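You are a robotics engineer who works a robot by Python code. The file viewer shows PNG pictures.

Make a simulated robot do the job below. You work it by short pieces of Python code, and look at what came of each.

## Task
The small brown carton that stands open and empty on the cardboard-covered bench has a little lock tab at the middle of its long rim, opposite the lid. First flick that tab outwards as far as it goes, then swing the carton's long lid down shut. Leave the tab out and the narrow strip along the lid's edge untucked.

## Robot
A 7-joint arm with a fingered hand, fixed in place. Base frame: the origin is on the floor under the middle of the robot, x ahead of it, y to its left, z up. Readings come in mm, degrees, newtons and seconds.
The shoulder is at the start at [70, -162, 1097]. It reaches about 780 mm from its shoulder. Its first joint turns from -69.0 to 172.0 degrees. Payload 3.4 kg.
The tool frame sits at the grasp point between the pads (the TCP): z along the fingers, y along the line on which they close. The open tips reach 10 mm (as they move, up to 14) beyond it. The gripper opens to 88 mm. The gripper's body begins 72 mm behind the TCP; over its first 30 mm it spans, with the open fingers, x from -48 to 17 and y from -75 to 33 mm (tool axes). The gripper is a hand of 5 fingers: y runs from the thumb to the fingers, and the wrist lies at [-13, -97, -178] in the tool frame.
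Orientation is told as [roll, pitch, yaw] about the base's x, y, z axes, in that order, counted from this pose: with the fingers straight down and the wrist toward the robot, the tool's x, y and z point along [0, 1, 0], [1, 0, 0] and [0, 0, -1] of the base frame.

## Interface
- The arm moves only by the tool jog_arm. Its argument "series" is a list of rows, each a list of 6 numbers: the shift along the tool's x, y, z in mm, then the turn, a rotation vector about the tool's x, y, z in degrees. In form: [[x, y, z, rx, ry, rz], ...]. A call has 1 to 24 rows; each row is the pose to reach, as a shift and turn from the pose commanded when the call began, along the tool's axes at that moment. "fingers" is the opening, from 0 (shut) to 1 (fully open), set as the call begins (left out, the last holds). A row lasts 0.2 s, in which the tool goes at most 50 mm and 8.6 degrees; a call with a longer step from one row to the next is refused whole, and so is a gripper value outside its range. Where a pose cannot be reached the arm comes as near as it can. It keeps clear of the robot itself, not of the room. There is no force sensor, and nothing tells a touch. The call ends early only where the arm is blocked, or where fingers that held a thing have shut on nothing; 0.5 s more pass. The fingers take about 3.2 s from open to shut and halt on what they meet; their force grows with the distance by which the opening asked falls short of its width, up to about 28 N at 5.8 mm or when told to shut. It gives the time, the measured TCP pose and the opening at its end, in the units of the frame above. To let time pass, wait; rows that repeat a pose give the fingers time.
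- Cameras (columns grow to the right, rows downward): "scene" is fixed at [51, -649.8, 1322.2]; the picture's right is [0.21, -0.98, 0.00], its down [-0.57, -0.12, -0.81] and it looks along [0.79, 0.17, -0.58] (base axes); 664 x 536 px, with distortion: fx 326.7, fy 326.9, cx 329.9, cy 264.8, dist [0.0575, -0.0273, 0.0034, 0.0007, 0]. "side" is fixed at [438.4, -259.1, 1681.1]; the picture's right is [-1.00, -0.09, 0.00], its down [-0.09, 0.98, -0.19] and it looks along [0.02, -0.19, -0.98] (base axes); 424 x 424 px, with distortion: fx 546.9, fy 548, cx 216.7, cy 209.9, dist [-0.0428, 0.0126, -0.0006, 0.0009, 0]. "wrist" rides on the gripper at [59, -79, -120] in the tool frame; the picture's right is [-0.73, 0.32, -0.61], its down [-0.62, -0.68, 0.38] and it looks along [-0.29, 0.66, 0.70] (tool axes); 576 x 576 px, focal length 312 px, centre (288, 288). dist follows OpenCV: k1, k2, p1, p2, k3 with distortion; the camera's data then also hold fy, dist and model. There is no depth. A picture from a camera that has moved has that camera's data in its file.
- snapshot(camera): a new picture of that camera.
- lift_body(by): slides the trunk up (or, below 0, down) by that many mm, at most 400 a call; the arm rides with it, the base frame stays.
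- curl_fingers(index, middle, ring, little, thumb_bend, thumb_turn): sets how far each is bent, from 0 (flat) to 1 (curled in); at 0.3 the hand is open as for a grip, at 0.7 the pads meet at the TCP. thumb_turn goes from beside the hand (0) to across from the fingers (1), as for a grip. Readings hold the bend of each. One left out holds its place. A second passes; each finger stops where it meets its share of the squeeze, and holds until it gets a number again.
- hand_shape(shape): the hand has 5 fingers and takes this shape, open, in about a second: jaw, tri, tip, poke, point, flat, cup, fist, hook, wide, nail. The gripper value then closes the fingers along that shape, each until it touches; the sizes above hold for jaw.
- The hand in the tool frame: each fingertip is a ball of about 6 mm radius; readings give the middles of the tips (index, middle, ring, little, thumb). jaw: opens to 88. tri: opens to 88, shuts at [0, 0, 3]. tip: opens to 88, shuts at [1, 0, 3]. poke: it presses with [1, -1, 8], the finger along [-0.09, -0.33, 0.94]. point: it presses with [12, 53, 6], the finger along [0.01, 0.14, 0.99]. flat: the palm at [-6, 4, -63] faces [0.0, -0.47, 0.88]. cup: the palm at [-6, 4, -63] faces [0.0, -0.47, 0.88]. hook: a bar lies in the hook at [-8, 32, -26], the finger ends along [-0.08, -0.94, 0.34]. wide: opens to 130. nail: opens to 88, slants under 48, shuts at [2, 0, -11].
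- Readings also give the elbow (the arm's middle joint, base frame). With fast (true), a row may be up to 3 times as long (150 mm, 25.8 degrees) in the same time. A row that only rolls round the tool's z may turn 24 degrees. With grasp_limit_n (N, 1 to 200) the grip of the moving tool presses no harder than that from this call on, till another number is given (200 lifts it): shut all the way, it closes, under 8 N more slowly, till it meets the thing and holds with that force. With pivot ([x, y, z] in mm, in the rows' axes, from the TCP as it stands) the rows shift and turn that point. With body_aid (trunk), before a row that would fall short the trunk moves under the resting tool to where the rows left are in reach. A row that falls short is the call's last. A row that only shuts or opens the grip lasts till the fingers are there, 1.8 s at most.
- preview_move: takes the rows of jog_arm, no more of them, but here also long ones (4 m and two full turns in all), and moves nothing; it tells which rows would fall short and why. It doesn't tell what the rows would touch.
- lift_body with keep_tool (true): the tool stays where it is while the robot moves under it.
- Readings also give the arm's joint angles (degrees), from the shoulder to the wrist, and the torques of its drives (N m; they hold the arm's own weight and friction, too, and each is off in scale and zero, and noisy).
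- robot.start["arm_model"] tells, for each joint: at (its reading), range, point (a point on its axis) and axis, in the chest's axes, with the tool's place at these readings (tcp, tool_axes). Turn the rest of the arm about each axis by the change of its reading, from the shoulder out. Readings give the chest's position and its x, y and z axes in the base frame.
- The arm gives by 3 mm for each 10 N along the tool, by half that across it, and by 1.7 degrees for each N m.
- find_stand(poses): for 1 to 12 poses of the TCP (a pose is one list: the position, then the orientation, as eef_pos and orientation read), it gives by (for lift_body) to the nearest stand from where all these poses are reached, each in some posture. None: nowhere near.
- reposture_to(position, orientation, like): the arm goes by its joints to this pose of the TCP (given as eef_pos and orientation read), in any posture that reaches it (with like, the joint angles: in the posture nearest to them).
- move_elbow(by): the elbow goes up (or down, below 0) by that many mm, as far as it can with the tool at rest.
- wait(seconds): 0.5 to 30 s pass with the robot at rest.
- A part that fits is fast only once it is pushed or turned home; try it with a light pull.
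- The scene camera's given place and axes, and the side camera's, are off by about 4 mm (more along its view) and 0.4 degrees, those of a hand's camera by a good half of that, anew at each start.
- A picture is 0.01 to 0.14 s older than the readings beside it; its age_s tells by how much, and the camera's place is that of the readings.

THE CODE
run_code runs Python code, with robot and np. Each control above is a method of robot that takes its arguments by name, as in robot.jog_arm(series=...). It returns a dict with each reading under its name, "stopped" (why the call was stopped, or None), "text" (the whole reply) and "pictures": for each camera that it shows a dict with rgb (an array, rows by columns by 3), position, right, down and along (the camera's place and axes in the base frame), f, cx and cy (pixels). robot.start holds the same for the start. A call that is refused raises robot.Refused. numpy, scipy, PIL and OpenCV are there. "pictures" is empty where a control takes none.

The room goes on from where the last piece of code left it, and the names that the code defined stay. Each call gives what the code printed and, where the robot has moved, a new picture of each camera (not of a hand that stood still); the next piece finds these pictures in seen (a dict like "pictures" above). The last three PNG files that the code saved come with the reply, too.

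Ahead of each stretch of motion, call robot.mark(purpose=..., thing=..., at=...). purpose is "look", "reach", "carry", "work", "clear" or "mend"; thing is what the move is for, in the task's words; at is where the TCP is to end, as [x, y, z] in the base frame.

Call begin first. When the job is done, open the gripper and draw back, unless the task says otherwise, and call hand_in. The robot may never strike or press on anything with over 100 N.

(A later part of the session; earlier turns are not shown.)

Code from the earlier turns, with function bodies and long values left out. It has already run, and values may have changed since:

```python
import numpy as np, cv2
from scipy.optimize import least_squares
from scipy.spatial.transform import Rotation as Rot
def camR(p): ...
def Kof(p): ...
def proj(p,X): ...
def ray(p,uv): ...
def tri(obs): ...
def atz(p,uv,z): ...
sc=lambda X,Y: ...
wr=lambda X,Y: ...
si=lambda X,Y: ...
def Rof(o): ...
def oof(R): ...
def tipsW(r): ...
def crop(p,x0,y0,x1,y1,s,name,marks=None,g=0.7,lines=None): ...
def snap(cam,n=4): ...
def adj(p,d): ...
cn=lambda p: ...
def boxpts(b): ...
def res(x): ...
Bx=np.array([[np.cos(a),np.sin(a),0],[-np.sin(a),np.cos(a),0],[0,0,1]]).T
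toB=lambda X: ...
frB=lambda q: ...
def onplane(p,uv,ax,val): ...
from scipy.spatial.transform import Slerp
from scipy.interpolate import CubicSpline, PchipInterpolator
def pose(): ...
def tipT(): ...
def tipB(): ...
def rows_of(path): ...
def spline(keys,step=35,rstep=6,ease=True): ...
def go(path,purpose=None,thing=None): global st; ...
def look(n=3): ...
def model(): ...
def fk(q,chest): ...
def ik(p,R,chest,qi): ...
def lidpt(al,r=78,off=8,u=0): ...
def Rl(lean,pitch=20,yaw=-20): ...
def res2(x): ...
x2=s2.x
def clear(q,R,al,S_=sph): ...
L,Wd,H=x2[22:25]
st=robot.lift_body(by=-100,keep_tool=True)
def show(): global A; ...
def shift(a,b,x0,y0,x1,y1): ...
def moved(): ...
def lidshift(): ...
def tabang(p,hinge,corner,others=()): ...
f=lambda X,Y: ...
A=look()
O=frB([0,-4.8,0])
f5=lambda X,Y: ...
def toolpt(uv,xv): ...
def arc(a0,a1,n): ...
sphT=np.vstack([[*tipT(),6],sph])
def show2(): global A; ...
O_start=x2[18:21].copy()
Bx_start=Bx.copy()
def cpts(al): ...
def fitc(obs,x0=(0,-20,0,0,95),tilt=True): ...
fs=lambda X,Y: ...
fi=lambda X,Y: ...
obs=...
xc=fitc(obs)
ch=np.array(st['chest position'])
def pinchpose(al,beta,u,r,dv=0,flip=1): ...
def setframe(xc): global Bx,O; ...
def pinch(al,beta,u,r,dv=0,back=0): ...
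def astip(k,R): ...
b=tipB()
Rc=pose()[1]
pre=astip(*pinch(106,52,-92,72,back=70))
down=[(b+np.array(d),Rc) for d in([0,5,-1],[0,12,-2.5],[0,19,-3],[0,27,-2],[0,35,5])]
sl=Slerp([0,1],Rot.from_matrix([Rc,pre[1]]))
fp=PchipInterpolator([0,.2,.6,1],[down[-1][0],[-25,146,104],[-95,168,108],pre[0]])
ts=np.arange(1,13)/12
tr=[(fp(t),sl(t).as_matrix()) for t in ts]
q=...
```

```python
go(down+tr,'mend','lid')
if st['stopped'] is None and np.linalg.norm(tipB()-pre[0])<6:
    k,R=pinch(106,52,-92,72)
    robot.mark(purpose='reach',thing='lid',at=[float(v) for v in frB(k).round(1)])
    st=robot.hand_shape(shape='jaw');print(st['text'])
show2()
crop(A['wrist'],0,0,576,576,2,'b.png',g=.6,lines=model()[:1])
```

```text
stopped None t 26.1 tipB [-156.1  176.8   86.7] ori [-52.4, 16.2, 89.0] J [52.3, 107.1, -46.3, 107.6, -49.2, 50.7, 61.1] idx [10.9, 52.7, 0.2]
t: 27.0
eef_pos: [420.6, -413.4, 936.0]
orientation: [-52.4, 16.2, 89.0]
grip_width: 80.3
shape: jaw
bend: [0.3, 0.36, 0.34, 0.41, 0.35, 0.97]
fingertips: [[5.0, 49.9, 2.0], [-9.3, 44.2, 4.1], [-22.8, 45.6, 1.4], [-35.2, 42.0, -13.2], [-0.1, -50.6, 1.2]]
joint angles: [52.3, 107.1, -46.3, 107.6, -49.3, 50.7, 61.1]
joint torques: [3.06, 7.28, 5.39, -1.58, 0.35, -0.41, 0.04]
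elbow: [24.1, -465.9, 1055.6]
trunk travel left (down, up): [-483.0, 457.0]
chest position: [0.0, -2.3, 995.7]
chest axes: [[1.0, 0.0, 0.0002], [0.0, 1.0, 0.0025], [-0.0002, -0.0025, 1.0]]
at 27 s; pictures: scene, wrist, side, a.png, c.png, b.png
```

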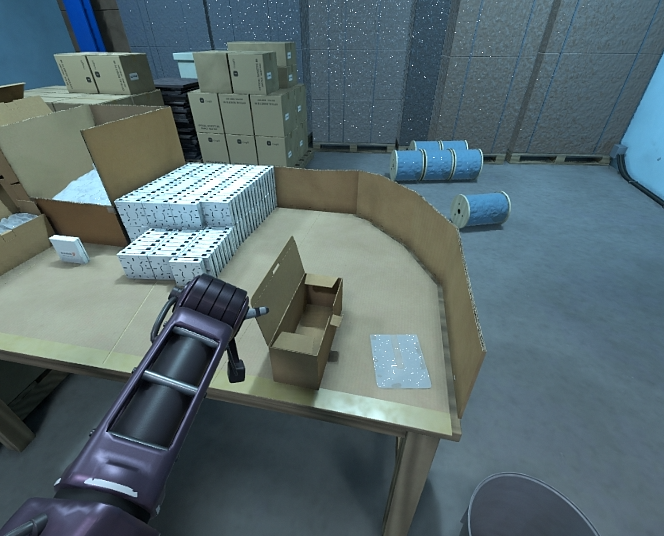

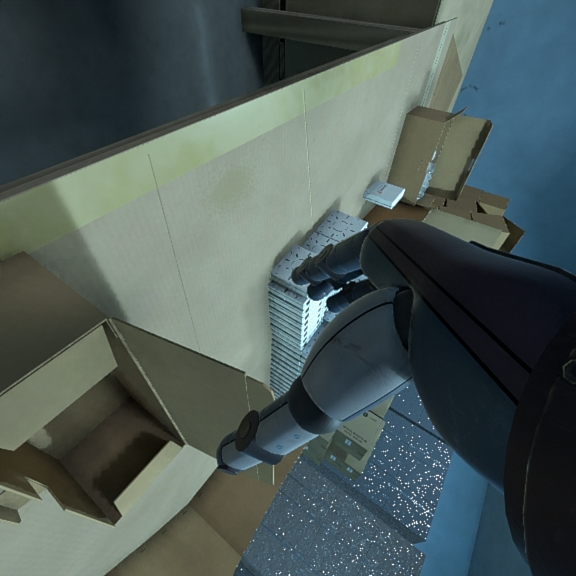

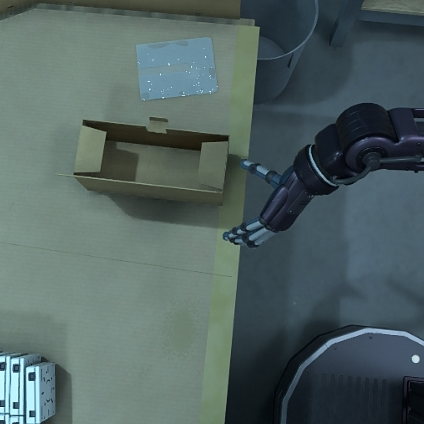

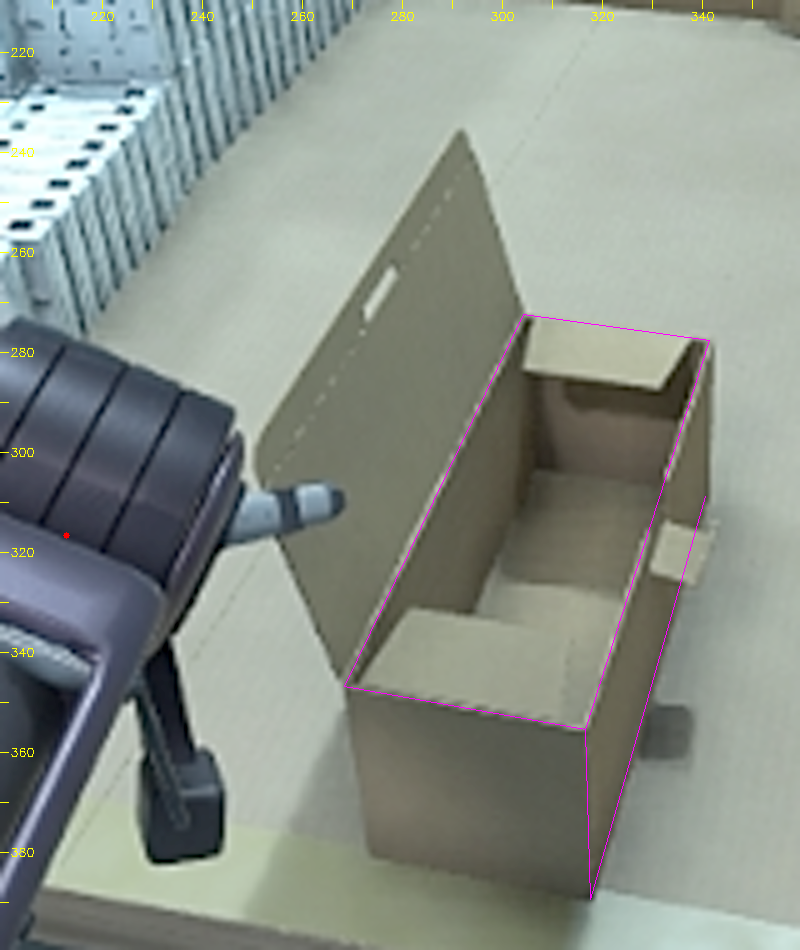

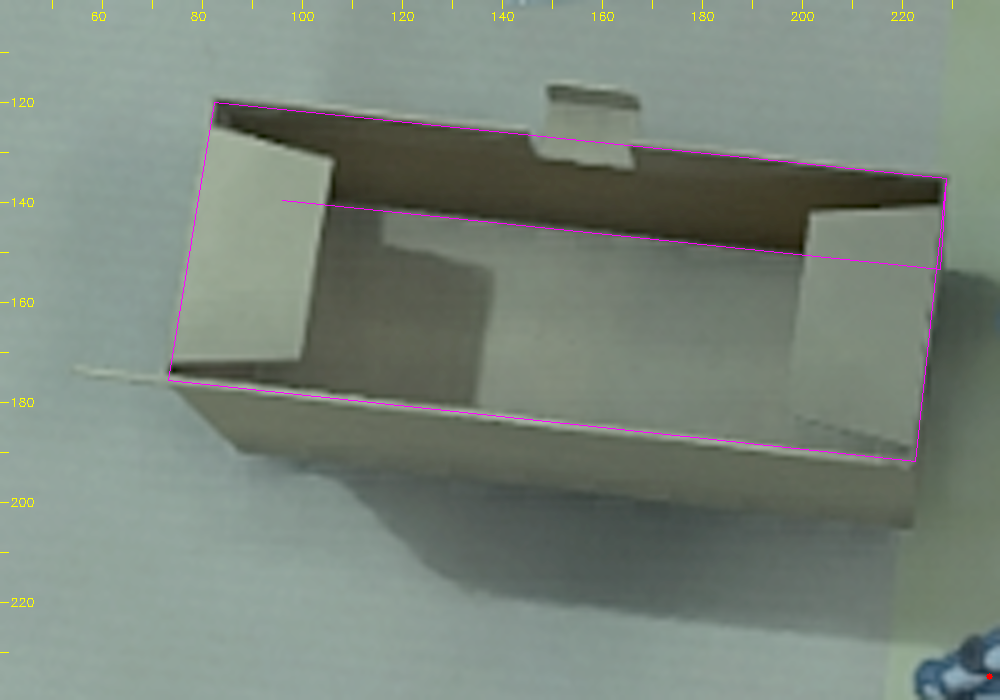

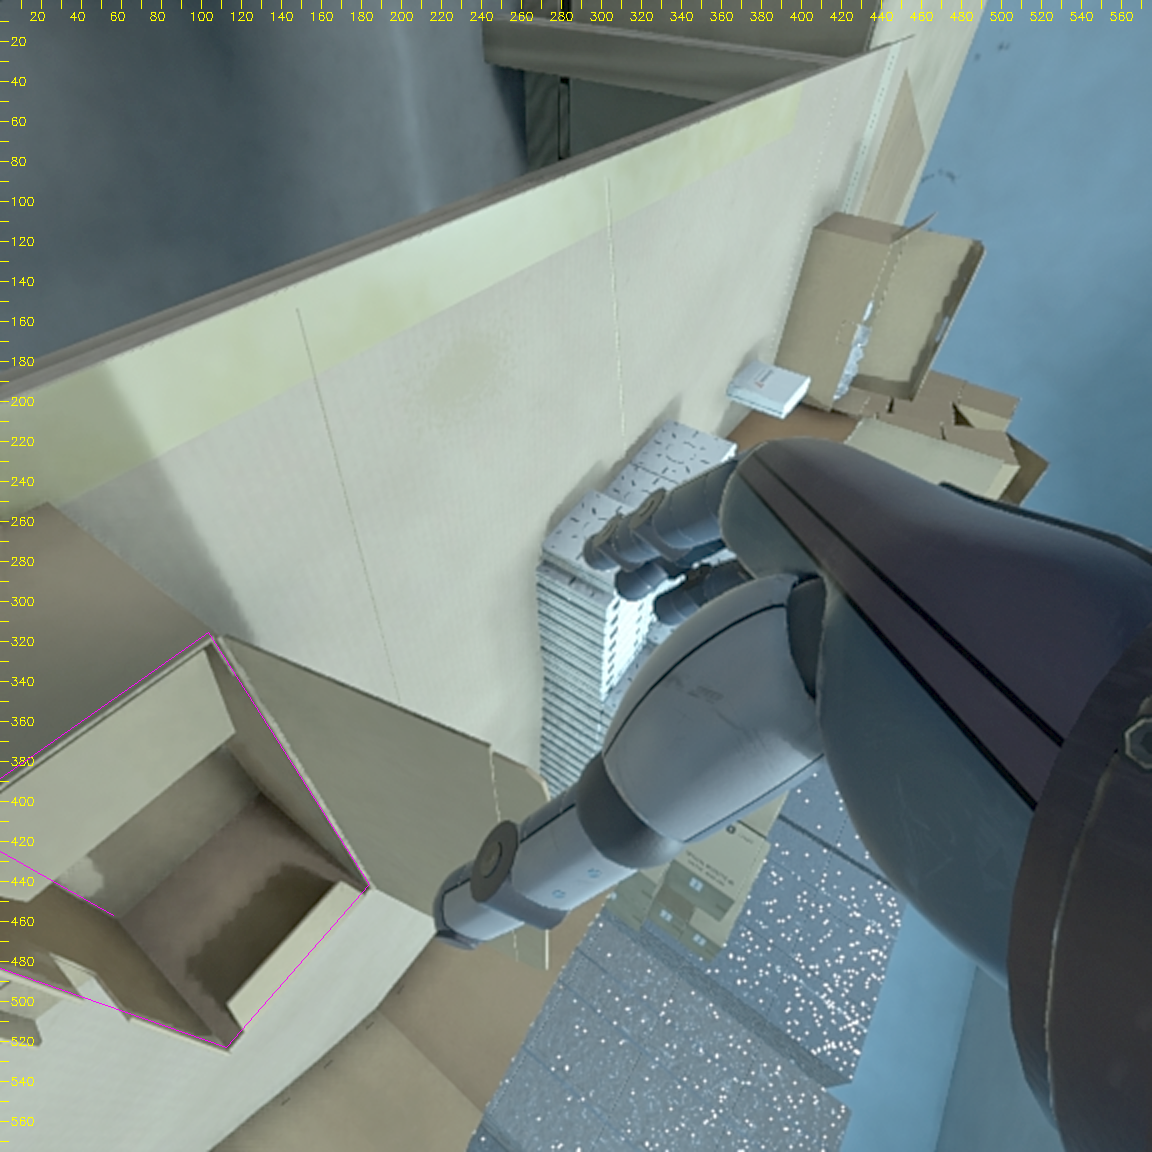

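```python
A11=A
obs=[(A['scene'],k,fs(*p),1) for k,p in dict(nf=(586,730),ff=(711,341),nh=(344,686),nfb=(592,898),nhb=(370,853),stripf=(461,129),nflap1=(410,607),fflap2=(662,389)).items()]+[(A['side'],k,fi(*p),1) for k,p in dict(ff=(214,99),nf=(947,177),stripf=(73,368),fhb=(239,452),fflap2=(334,160)).items()]+[(A['wrist'],k,p,.3) for k,p in dict(nhb=(24.5,251),lidn=(244.5,372),ff=(113.5,525),nh=(106,317),fh=(184.5,443.5),lidf=(257,480)).items()]
xc=fitc(obs,tilt=False);setframe(xc);al0=xc[4]
print('lid corner by wrist',onplane(A['wrist'],(244.5,372),0,-120).round(1),onplane(A['wrist'],(110,317.5),0,-120).round(1))
def tcpB(): return toB(st['eef_pos'])
def rowsT(path):
    p0,Ra=pose()
    return [[float(v) for v in np.r_[Ra.T@(frB(q)-p0),Rot.from_matrix(Ra.T@R).as_rotvec(degrees=True)]] for q,R in path]
def goT(path,purpose=None,thing=None,**kw):
    global st
    if purpose: robot.mark(purpose=purpose,thing=thing,at=[float(v) for v in frB(path[-1][0]).round(1)])
    st=robot.jog_arm(series=rowsT(path),**kw)
    print('stopped',st['stopped'],'t',st['t'],'tcpB',tcpB().round(1),'want',np.round(path[-1][0],1),'ori',st['orientation'],'J',st['joint angles'],'w',st['grip_width'],st['fingertips'])
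if abs(al0-103)<3:
    goT([pinch(al0+(106-al0)*bk/70,52,-92,72,dv=0.5,back=bk) for bk in(62,48,33,19,8,0)],'reach','lid',fingers=0.35,grasp_limit_n=8)
    show2();crop(A['wrist'],100,180,450,480,3,'b.png',tipsW(st),g=.6,lines=model()[:1])
```

```text
du,dv,yaw,tilt,lid [  3.3 -20.    1.7  -6.1 102.9] res [-0.4 -0.3  0.1 -0.2 -0.  -0.4 -0.5  0.1 -0.1  0.1  0.3  0.1 -0.1 -0.2
 -0.3 -0.1 -0.1 -0.  -0.3  0.6 -0.2  0.3  0.3 -0.7 -0.5 -0.  -1.2 -0.4
 -0.9  0.2 -0.5 -0.2 -0.3 -0.3 -0.2 -0.2 -0.4 -0.8]
lid corner by wrist [-120.   117.8   93.7] [-120.    96.8    1.6]
stopped None t 29.0 tcpB [-89.4 112.3  70.8] want [-92.  111.9  70.2] ori [-51.5, 12.9, 89.1] J [48.7, 92.3, -42.5, 92.9, -54.9, 55.0, 59.8] w 31.6 [[4.2, 20.8, 3.5], [-9.2, 20.8, 3.3], [-23.2, 21.9, -0.7], [-36.1, 23.5, -10.1], [-0.4, -22.7, 2.5]]
at 29 s; pictures: scene, wrist, side, a.png, c.png, b.png
```

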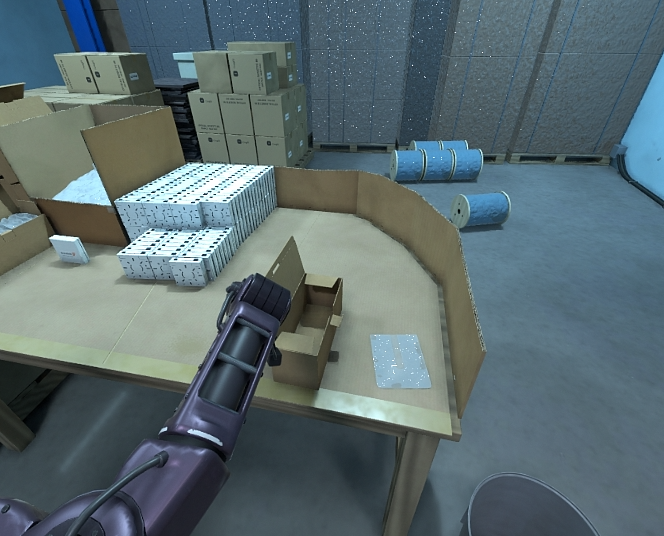

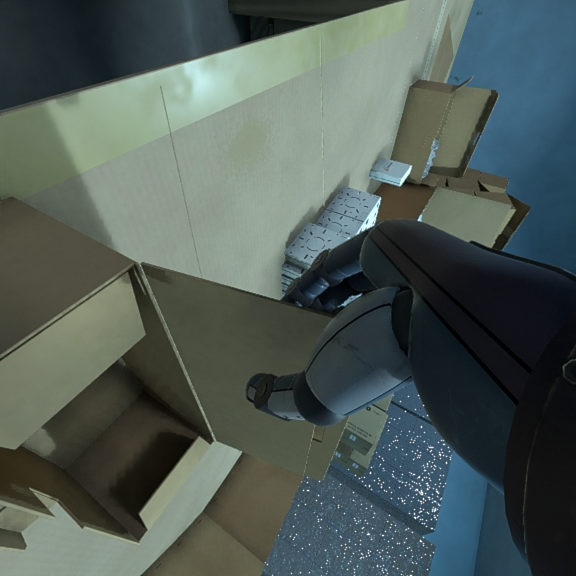

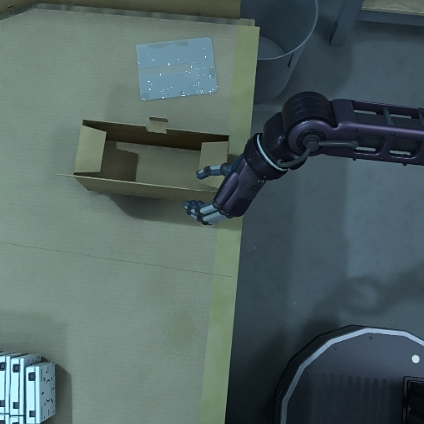

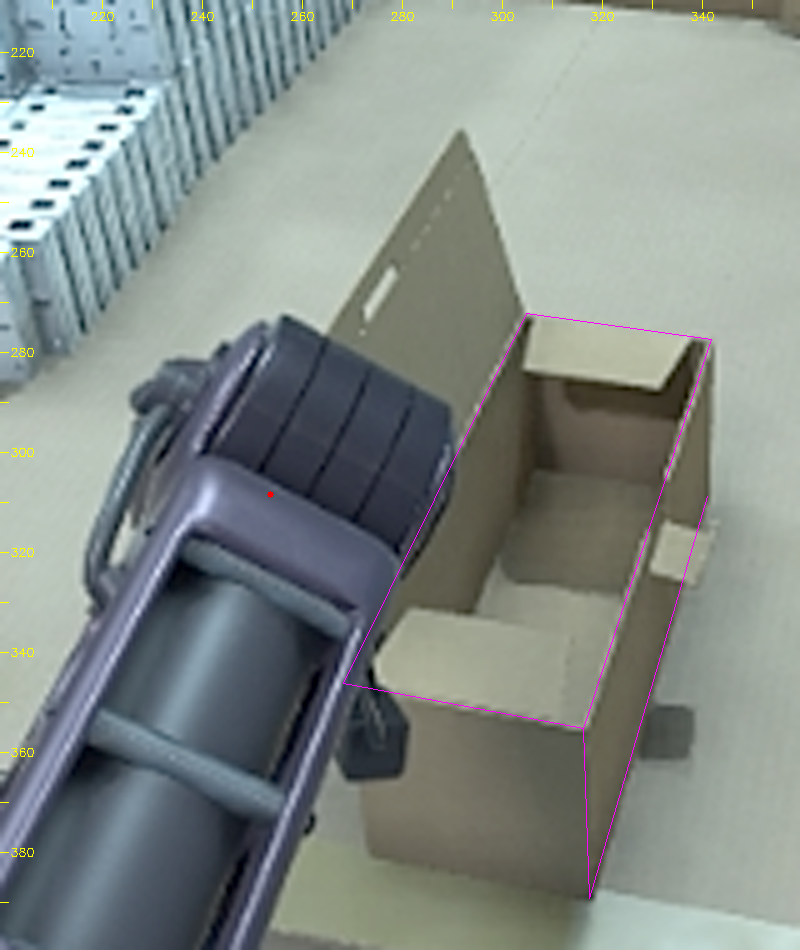

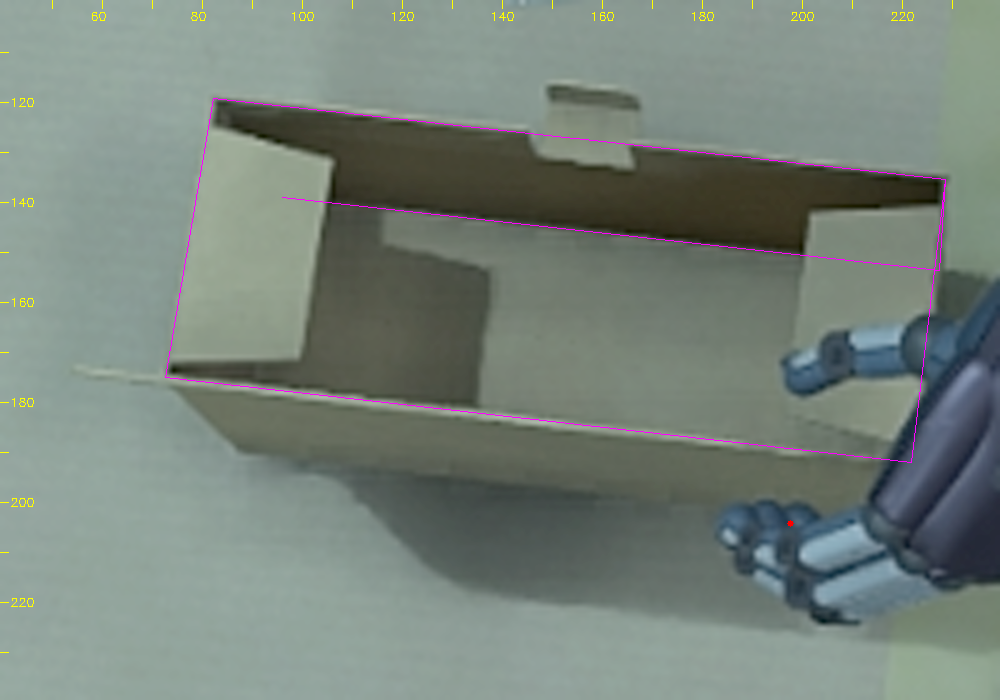

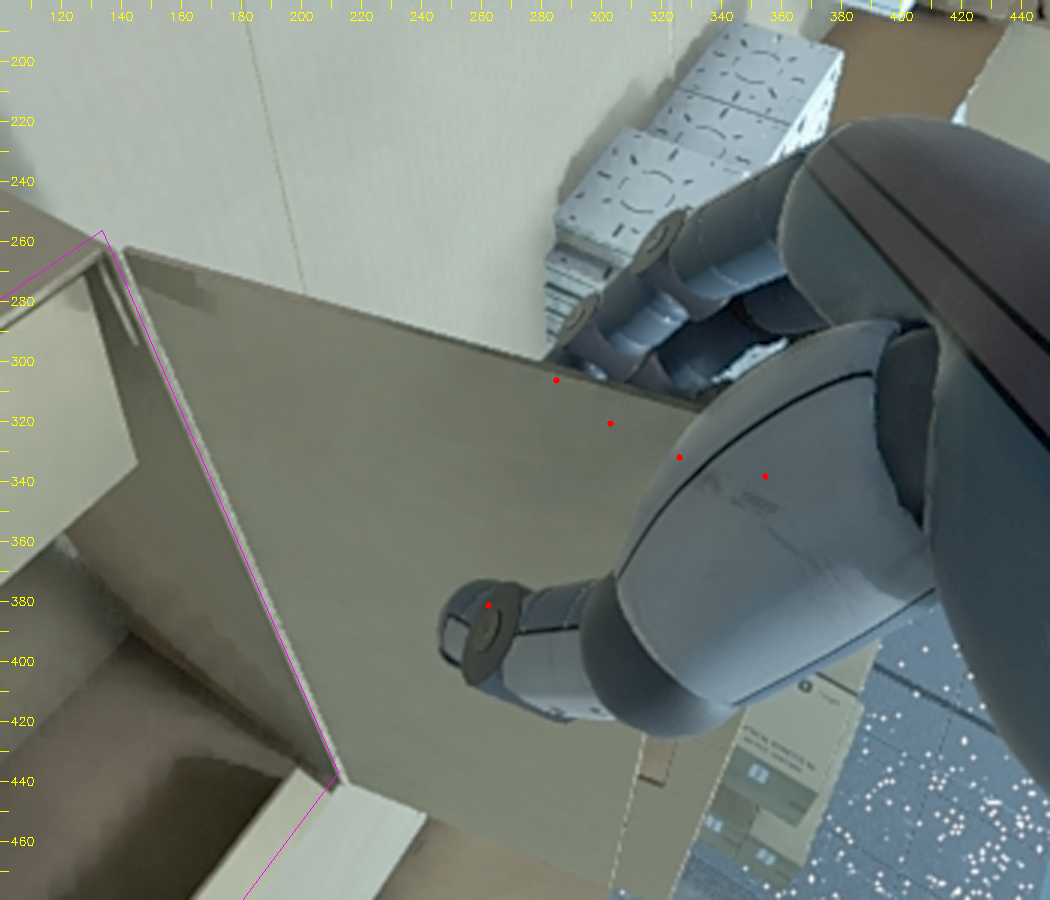

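```python
st12=st
robot.mark(purpose='reach',thing='lid',at=st['eef_pos'])
st=robot.jog_arm(series=[[0,0,0,0,0,0]],fingers=0,grasp_limit_n=8);print(st['text']);print(tcpB())
show2();crop(A['wrist'],100,180,450,480,3,'b.png',tipsW(st),g=.6,lines=model()[:1])
```

```text
t: 30.8
eef_pos: [481.9, -430.5, 897.1]
orientation: [-51.5, 13.0, 89.1]
grip_width: 0.1
shape: jaw
bend: [0.71, 0.71, 0.71, 0.71, 0.69, 1.0]
fingertips: [[4.9, 4.1, 3.0], [-9.0, 3.5, 2.6], [-23.8, 1.4, 1.1], [-36.4, 2.6, -10.4], [0.0, -7.3, 1.2]]
joint angles: [48.7, 92.4, -42.5, 93.0, -54.9, 54.9, 59.7]
joint torques: [4.9, 7.74, 5.81, -0.96, 0.37, -0.27, 0.09]
elbow: [84.6, -470.7, 1006.2]
joints allow a turn about the tool's z of: [60.0, -30.0]
trunk travel left (down, up): [-483.0, 457.0]
chest position: [0.3, -2.5, 995.7]
chest axes: [[1.0, 0.0, -0.0001], [0.0, 1.0, 0.0027], [0.0001, -0.0027, 1.0]]
[-89.34508503 112.03776971  70.91318039]
at 31 s; pictures: scene, wrist, side, a.png, c.png, b.png
```

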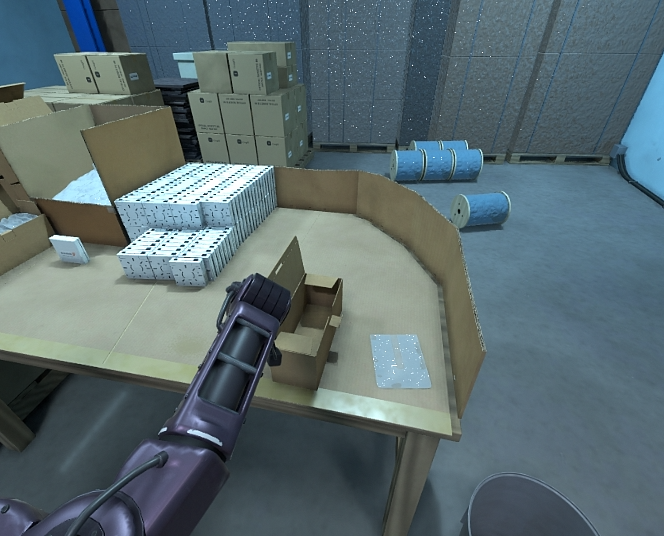

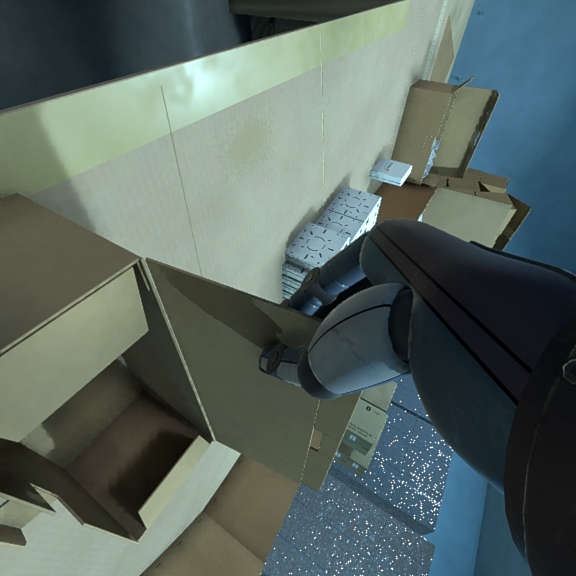

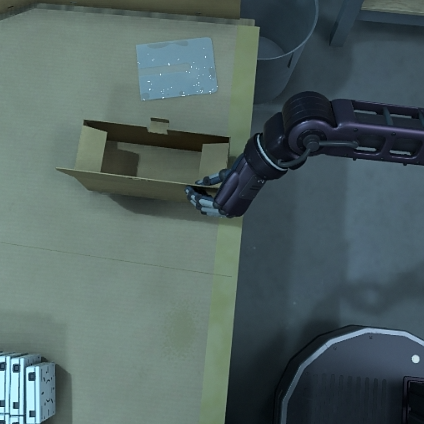

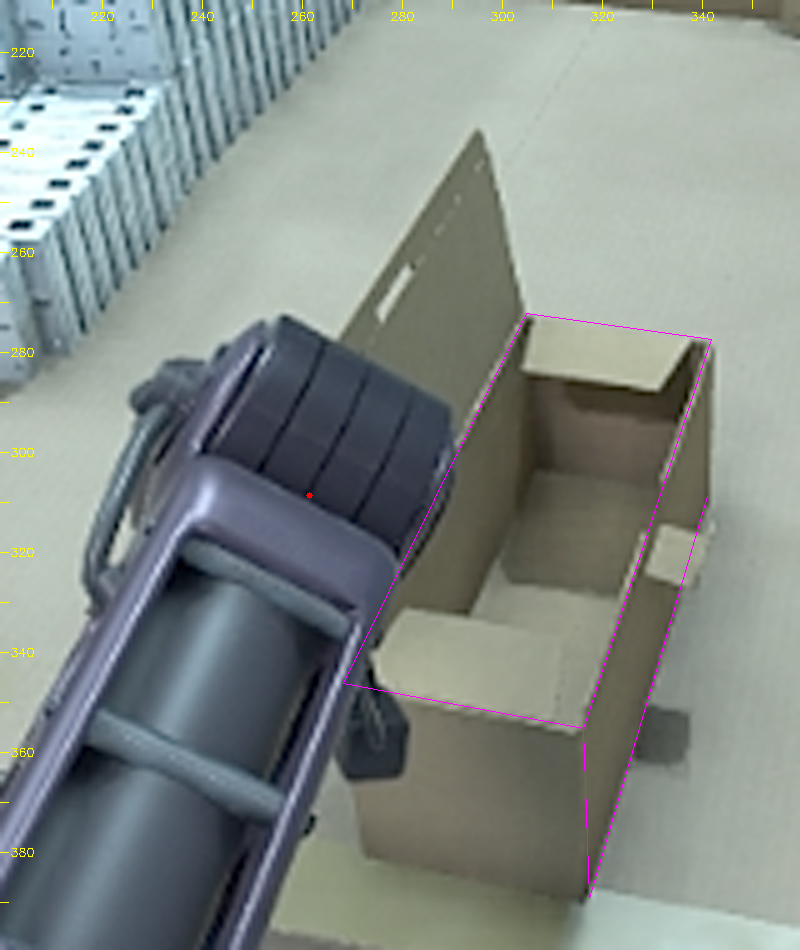

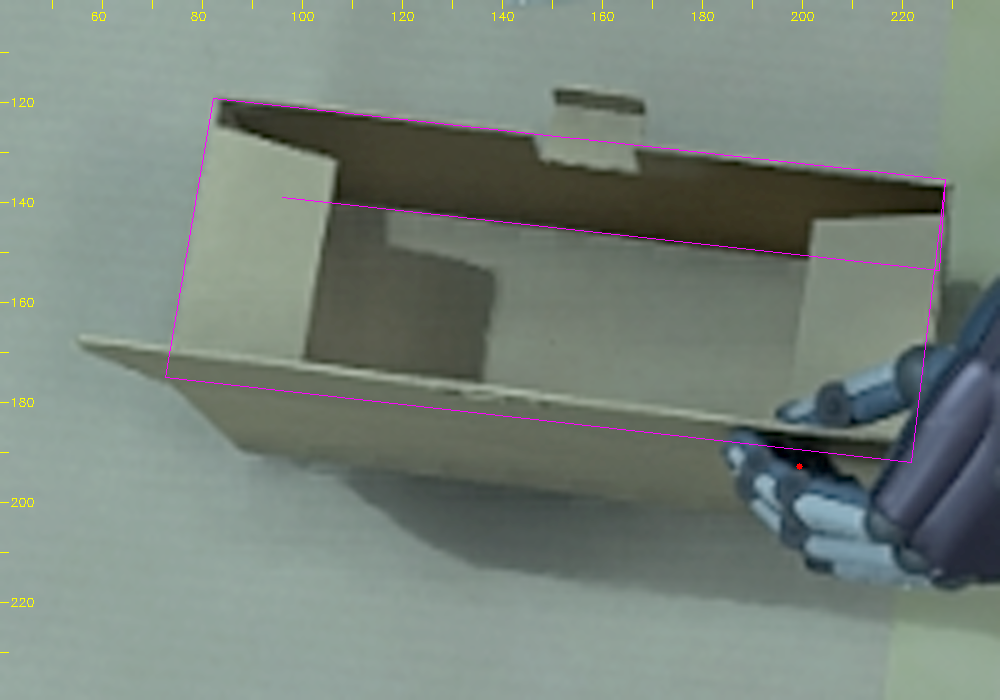

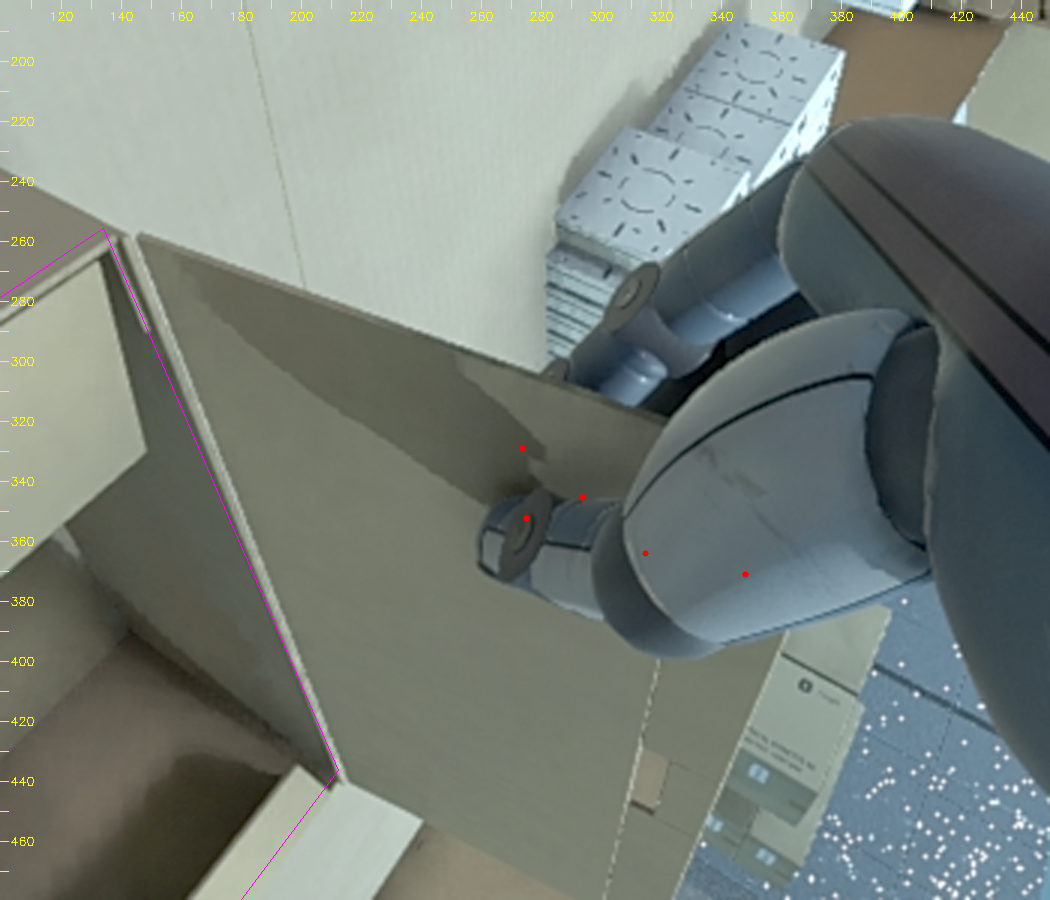

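```python
A13=A;k0=tcpB();Rg=pose()[1];hinge=np.array([0,Wd+2,0.5])
def swing(th):
    Q=Rot.from_euler('x',th,degrees=True).as_matrix()
    return hinge+Q@(k0-hinge)+np.array([0,10*th/48,0]),Bx@Q@Bx.T@Rg
full=[swing(t) for t in(3,8,14,20,26,32,38,44,48)]
print(full[-1][0]);pv=robot.preview_move(series=rowsT(full))['text'];print(pv)
if pv.startswith('every'):
    goT(full,'work','lid')
    print(st['joint torques'])
    show2();crop(A['wrist'],0,100,450,560,2,'b.png',tipsW(st),g=.6,lines=model()[:1])
```

```text
[-89.34508503  64.85326946  58.52531006]
every row is in reach
fingertips at the last pose, as now bent (base frame): [[479.0, -472.0, 883.0], [489.0, -480.0, 892.0], [496.0, -488.0, 900.0], [495.0, -497.0, 914.0], [482.0, -484.0, 880.0]]
stopped None t 33.2 tcpB [-89.9  65.2  58.7] want [-89.3  64.9  58.5] ori [-52.1, -34.8, 88.9] J [60.4, 81.2, -68.9, 51.3, -0.3, 80.3, 40.9] w 0.2 [[5.3, 5.0, 3.3], [-9.0, 3.5, 2.6], [-22.7, 0.8, -0.4], [-36.7, 1.1, -10.0], [1.2, -6.1, 1.3]]
[5.81, 7.23, 5.03, -0.48, 0.71, 0.13, 0.13]
at 33 s; pictures: scene, wrist, side, a.png, c.png, b.png
```

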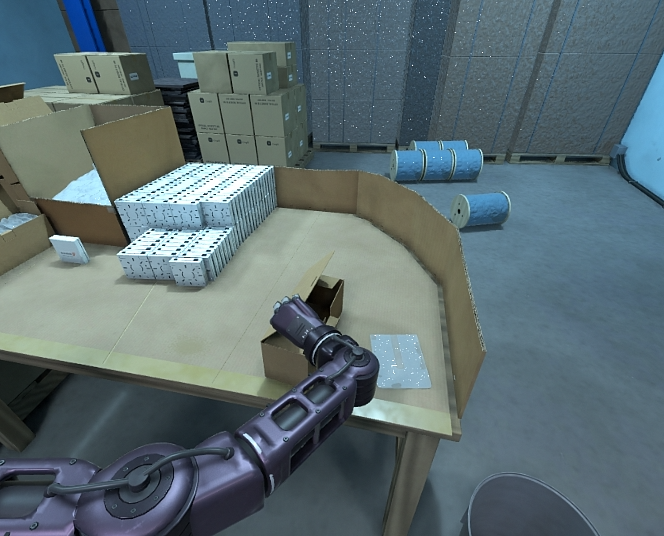

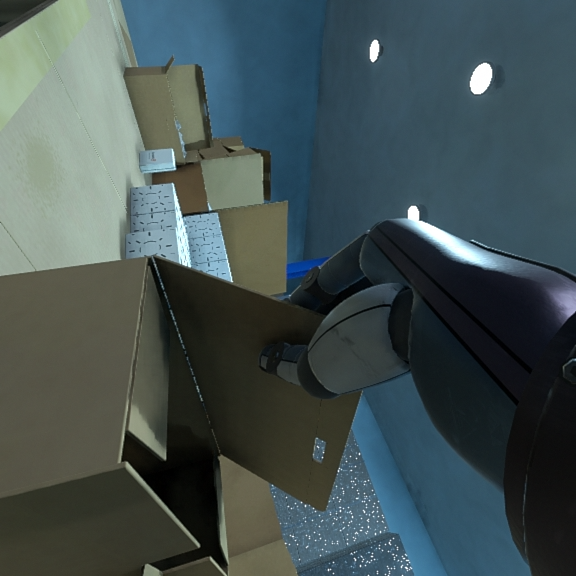

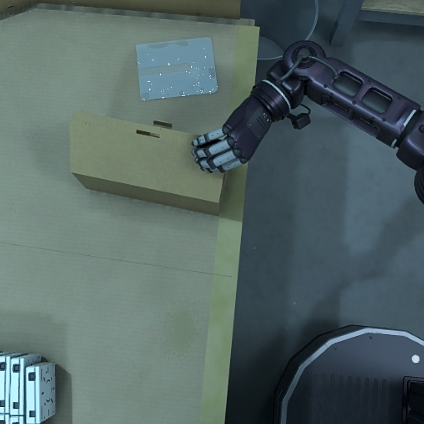

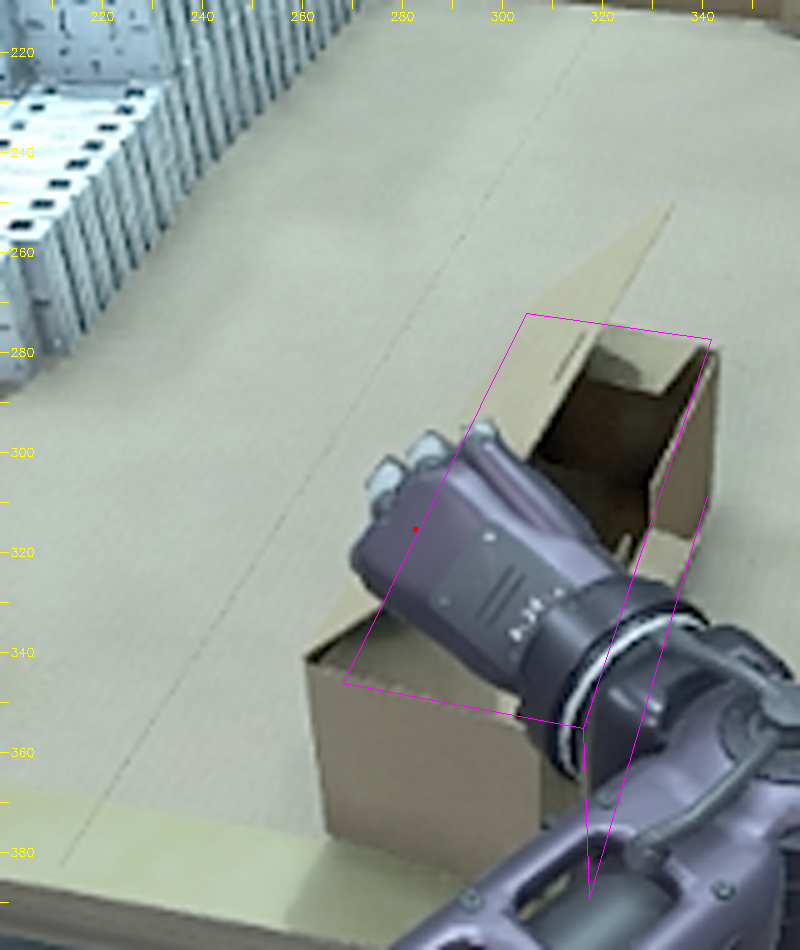

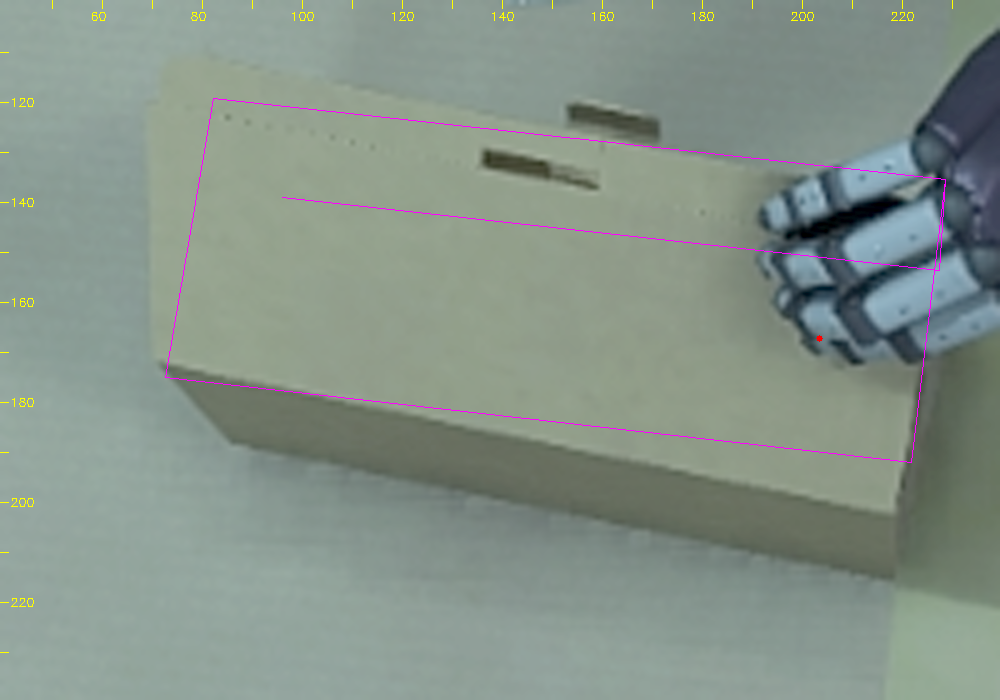

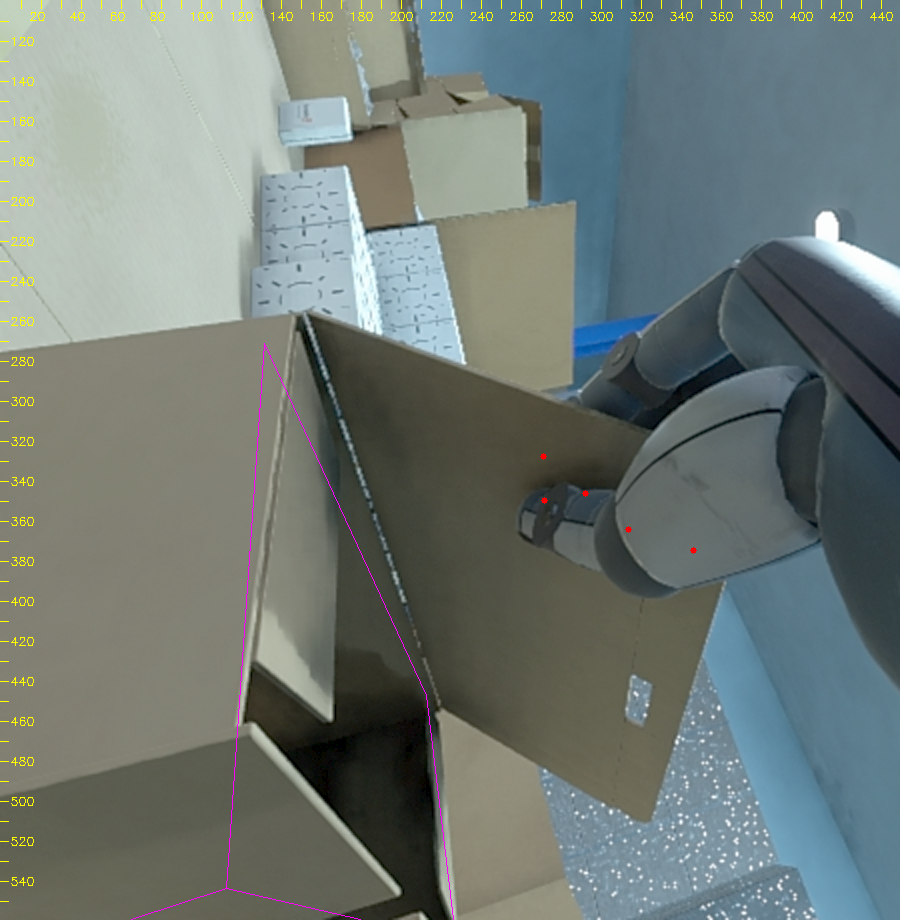

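```python
A14=A
fw=lambda X,Y:(X/2-.5,100+Y/2-.5)
obs=[(A['scene'],k,fs(*p),1) for k,p in dict(ff=(719,350),nh=(304,657),nhb=(328,835),stripf=(674,203),fflap2=(662,395)).items()]+[(A['side'],k,fi(*p),1) for k,p in dict(nh=(898,512),fh=(158,362),fhb=(232,443),nhb=(895,578)).items()]+[(A['wrist'],k,fw(*p),.25) for k,p in dict(nh=(298,313),nf=(238,725),fh=(441,710),notchn=(400,895),stripf=(650,822)).items()]
xc=fitc(obs,x0=(0,-10,0,0,50));setframe(xc);al1=xc[4]
print(toB(tipsW(st)).round(1),st['elbow'])
hand_sph=lambda op:None
def jawsph(op):
    yf=6+44*op;yt=-7-43*op
    S_=[[5,yf,3,6],[-9,yf,3,6],[-23,yf,0,6],[-36,yf+1,-10-6*op,6],[0,yt-1,1,8]]
    for x_,z_ in((4,0),(-11,0),(-25,-3),(-39,-14)):
        S_+=[[x_,17+33*op,-9-4*op+z_,8],[x_,27+18*op,-29-6*op+z_,9],[x_-2,20,-76+z_,11]]
    S_+=[[0,-16-34*op,-15-4*op,11],[0,-32-16*op,-42-5*op,13],[59,-79,-120,18],[-13,-97,-178,45],[-13,-30,-105,40]]
    return np.array(S_,float)
def clr(k,R,op,al):
    S_=jawsph(op);X=np.array(k)+(S_[:,:3]@R.T)@Bx
    a=np.radians(al);d=np.array([0,-np.cos(a),np.sin(a)]);n=np.array([0,np.sin(a),np.cos(a)])
    Y=X-[0,Wd+1,1];rr=Y@d;nn=Y@n;du=np.maximum(abs(Y[:,0])-120,0);dr=rr-np.clip(rr,0,112)
    cl=np.sqrt(du**2+dr**2+nn**2)-S_[:,3]-1
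    cb=np.linalg.norm(X-np.clip(X,[-L/2,0,-H],[L/2,Wd,2]),axis=1)-S_[:,3]
    ct=np.linalg.norm(X-np.clip(X,[-17,-27,-30],[17,0,-12]),axis=1)-S_[:,3]
    return cl,np.minimum(cb,ct)
cl,cb=clr(tcpB(),pose()[1],0,al1);print(cl.round(0),cb.round(0))
```

```text
du,dv,yaw,tilt,lid [-1.8 -9.9 -3.3  2.3 49.8] res [-0.1 -0.3  0.6  1.2 -0.3 -0.9  0.4 -0.4 -0.3 -0.3 -0.6 -0.8 -0.2 -0.8
 -0.4 -0.1 -0.6  0.  -1.  -0.8 -1.9  0.2 -0.6 -0.6 -1.9 -1.  -1.  -0.4]
[[-90.9  55.   56.5]
 [-82.   47.8  65.2]
 [-75.1  38.9  74.1]
 [-73.3  29.6  88.2]
 [-88.9  43.4  53.8]] [138.7, -463.0, 968.2]
[ -2.  -0.   1.   4.  -1.   7.  16.  25.   9.  18.  24.  11.  20.  31.
  13.  27.  47.   4.  18. 107. 117.  24.] [ 49.  58.  69.  83.  44.  60.  75.  98.  70.  85. 105.  81.  95. 115.
  95. 110. 129.  44.  47.  89. 128.  70.]
at 33 s; pictures: none, as the robot has not moved
```

```python
k0=tcpB();Rg=pose()[1];Rp=Bx@Rof([-28,15,70]);idx=np.array([5,49,2.])
kend=lidpt(al1+2,80,off=20,u=-30)-Bx.T@Rp@idx
sl=Slerp([0,1],Rot.from_matrix([Rg,Rp]));print(k0,kend,np.degrees(Rot.from_matrix(Rg.T@Rp).magnitude()))
N=12;ts=np.arange(1,N+1)/N;ts=0.5*ts+0.5*(3*ts**2-2*ts**3)
def mk(w):
    return [(k0+(kend-k0)*t+np.array(w[:3])*np.sin(np.pi*t)+np.array(w[3:])*np.sin(2*np.pi*t),sl(t).as_matrix()) for t in ts]
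def ev(w):
    out=[]
    for i,(k,R) in enumerate(mk(w)):
        c=[clr(k,R,op,al1) for op in(min(1,.45+max(0,i-.5)*.2/3.2),min(1,.45+(i+2)*.2/1.6))]
        out.append([min(a.min() for a,b in c),min(b.min() for a,b in c)])
    return np.array(out)
s=least_squares(lambda w:np.r_[np.maximum(13-ev(w),0).ravel(),0.08*np.array(w)],np.zeros(6));print(s.x.round(1))
pth=mk(s.x)
for (k,R),e in zip(pth,ev(s.x)):print(k.round(0),e.round(1))
print([a.min().round(1) for a in clr(k0,Rg,.45,al1)])
prs=[(lidpt(a_,70+10*a_/50,off=9,u=-30)-Bx.T@Rp@idx,Rp) for a_ in(50,40,30,20,10,0)]
for (k,R),a_ in zip(prs,(50,40,30,20,10,0)):
    cl,cb=clr(k,R,1,a_);print(a_,cl[:5].round(0),cl[5:].min().round(0),cb[1:].min().round(0))
print(robot.preview_move(series=rowsT(pth+prs))['text'])
```

```text
[-89.55569403  47.40335087  58.71318039] [-42.55764901  16.96092518  91.90250441] 58.21908629257704
[0. 0. 0. 0. 0. 0.]
[-87.  46.  60.] [17.5 29.4]
[-84.  44.  63.] [18.1 30.7]
[-80.  41.  65.] [18.4 33.7]
[-76.  38.  69.] [18.1 40.2]
[-71.  35.  72.] [18.4 48.3]
[-66.  32.  75.] [20.4 56.9]
[-61.  29.  79.] [22.1 64.6]
[-56.  26.  82.] [21.3 69.3]
[-52.  23.  85.] [20.1 68.3]
[-48.  21.  88.] [18.7 67.4]
[-45.  19.  90.] [16.3 66.7]
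[-43.  17.  92.] [14.1 66.1]
[np.float64(17.9), np.float64(32.6)]
50 [ 0.  2.  7. 23. 57.] 12.0 64.0
40 [ 0.  3.  9. 27. 53.] 13.0 54.0
30 [-0.  4. 11. 30. 50.] 13.0 43.0
20 [-0.  5. 13. 32. 49.] 13.0 31.0
10 [-0.  6. 14. 34. 50.] 13.0 19.0
0 [-0.  6. 15. 34. 53.] 12.0 6.0
every row is in reach
fingertips at the last pose, as now bent (base frame): [[520.0, -545.0, 846.0], [531.0, -550.0, 852.0], [541.0, -556.0, 862.0], [549.0, -554.0, 876.0], [518.0, -555.0, 851.0]]
at 33 s; pictures: scene, wrist, side
```

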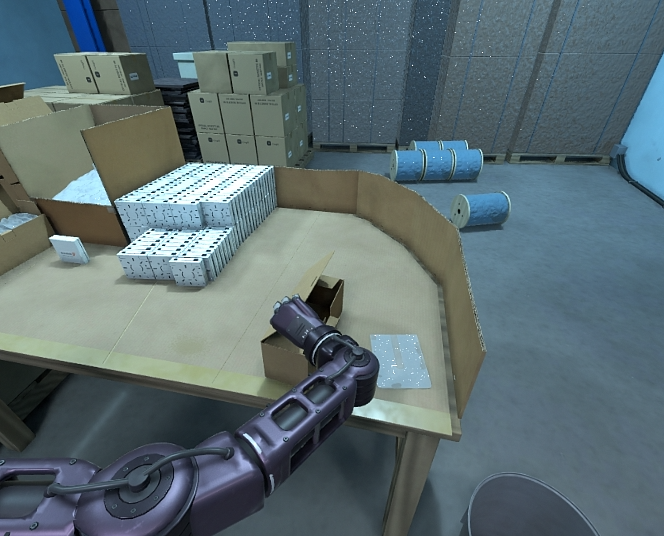

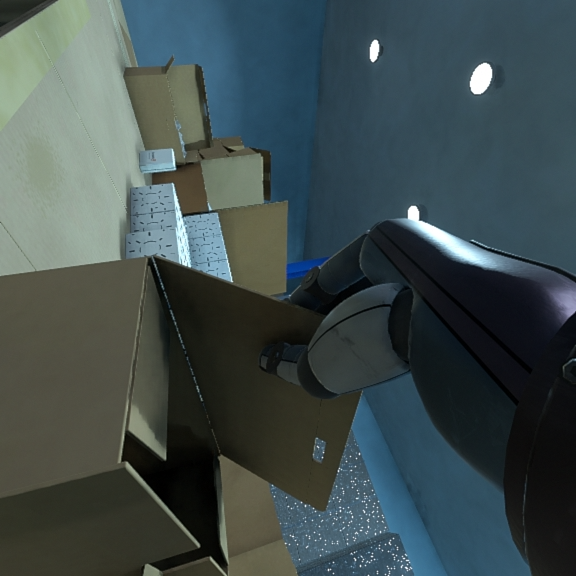

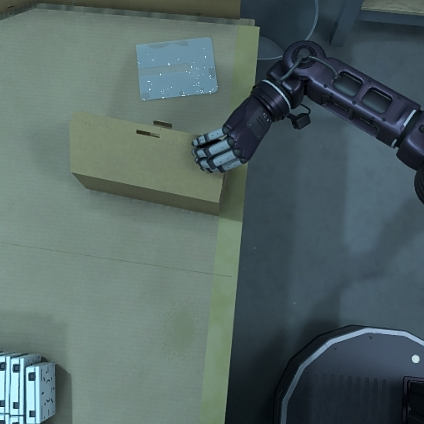

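```python
robot.mark(purpose='reach',thing='lid',at=[float(v) for v in frB(kend).round(1)])
st=robot.jog_arm(series=[[0,0,0,0,0,0]],fingers=0.45);print(st['stopped'],st['t'],st['grip_width'],tcpB().round(1))
s_=shift(A14['side'],snap('side',2),130,122,165,145);print(s_)
if st['grip_width']>30 and s_ is not None and np.linalg.norm(s_[0])<6:
    goT(pth,fingers=1.0)
show2();crop(A['wrist'],0,100,450,560,2,'b.png',tipsW(st),g=.6,lines=model()[:1])
```

```text
None 34.8 38.8 [-89.8  45.8  58.2]
(array([2.44, 2.96]), 0.902)
stopped None t 38.3 tcpB [-41.5  17.7  92.3] want [-42.6  17.   91.9] ori [-28.1, 15.1, 64.3] J [101.1, 70.0, -82.0, 58.4, -78.9, 79.5, 91.7] w 85.5 [[4.7, 49.4, 2.7], [-9.4, 50.8, 3.5], [-22.5, 51.2, 0.3], [-36.0, 47.4, -16.0], [0.3, -50.7, 1.0]]
at 38 s; pictures: scene, wrist, side, a.png, c.png, b.png
```

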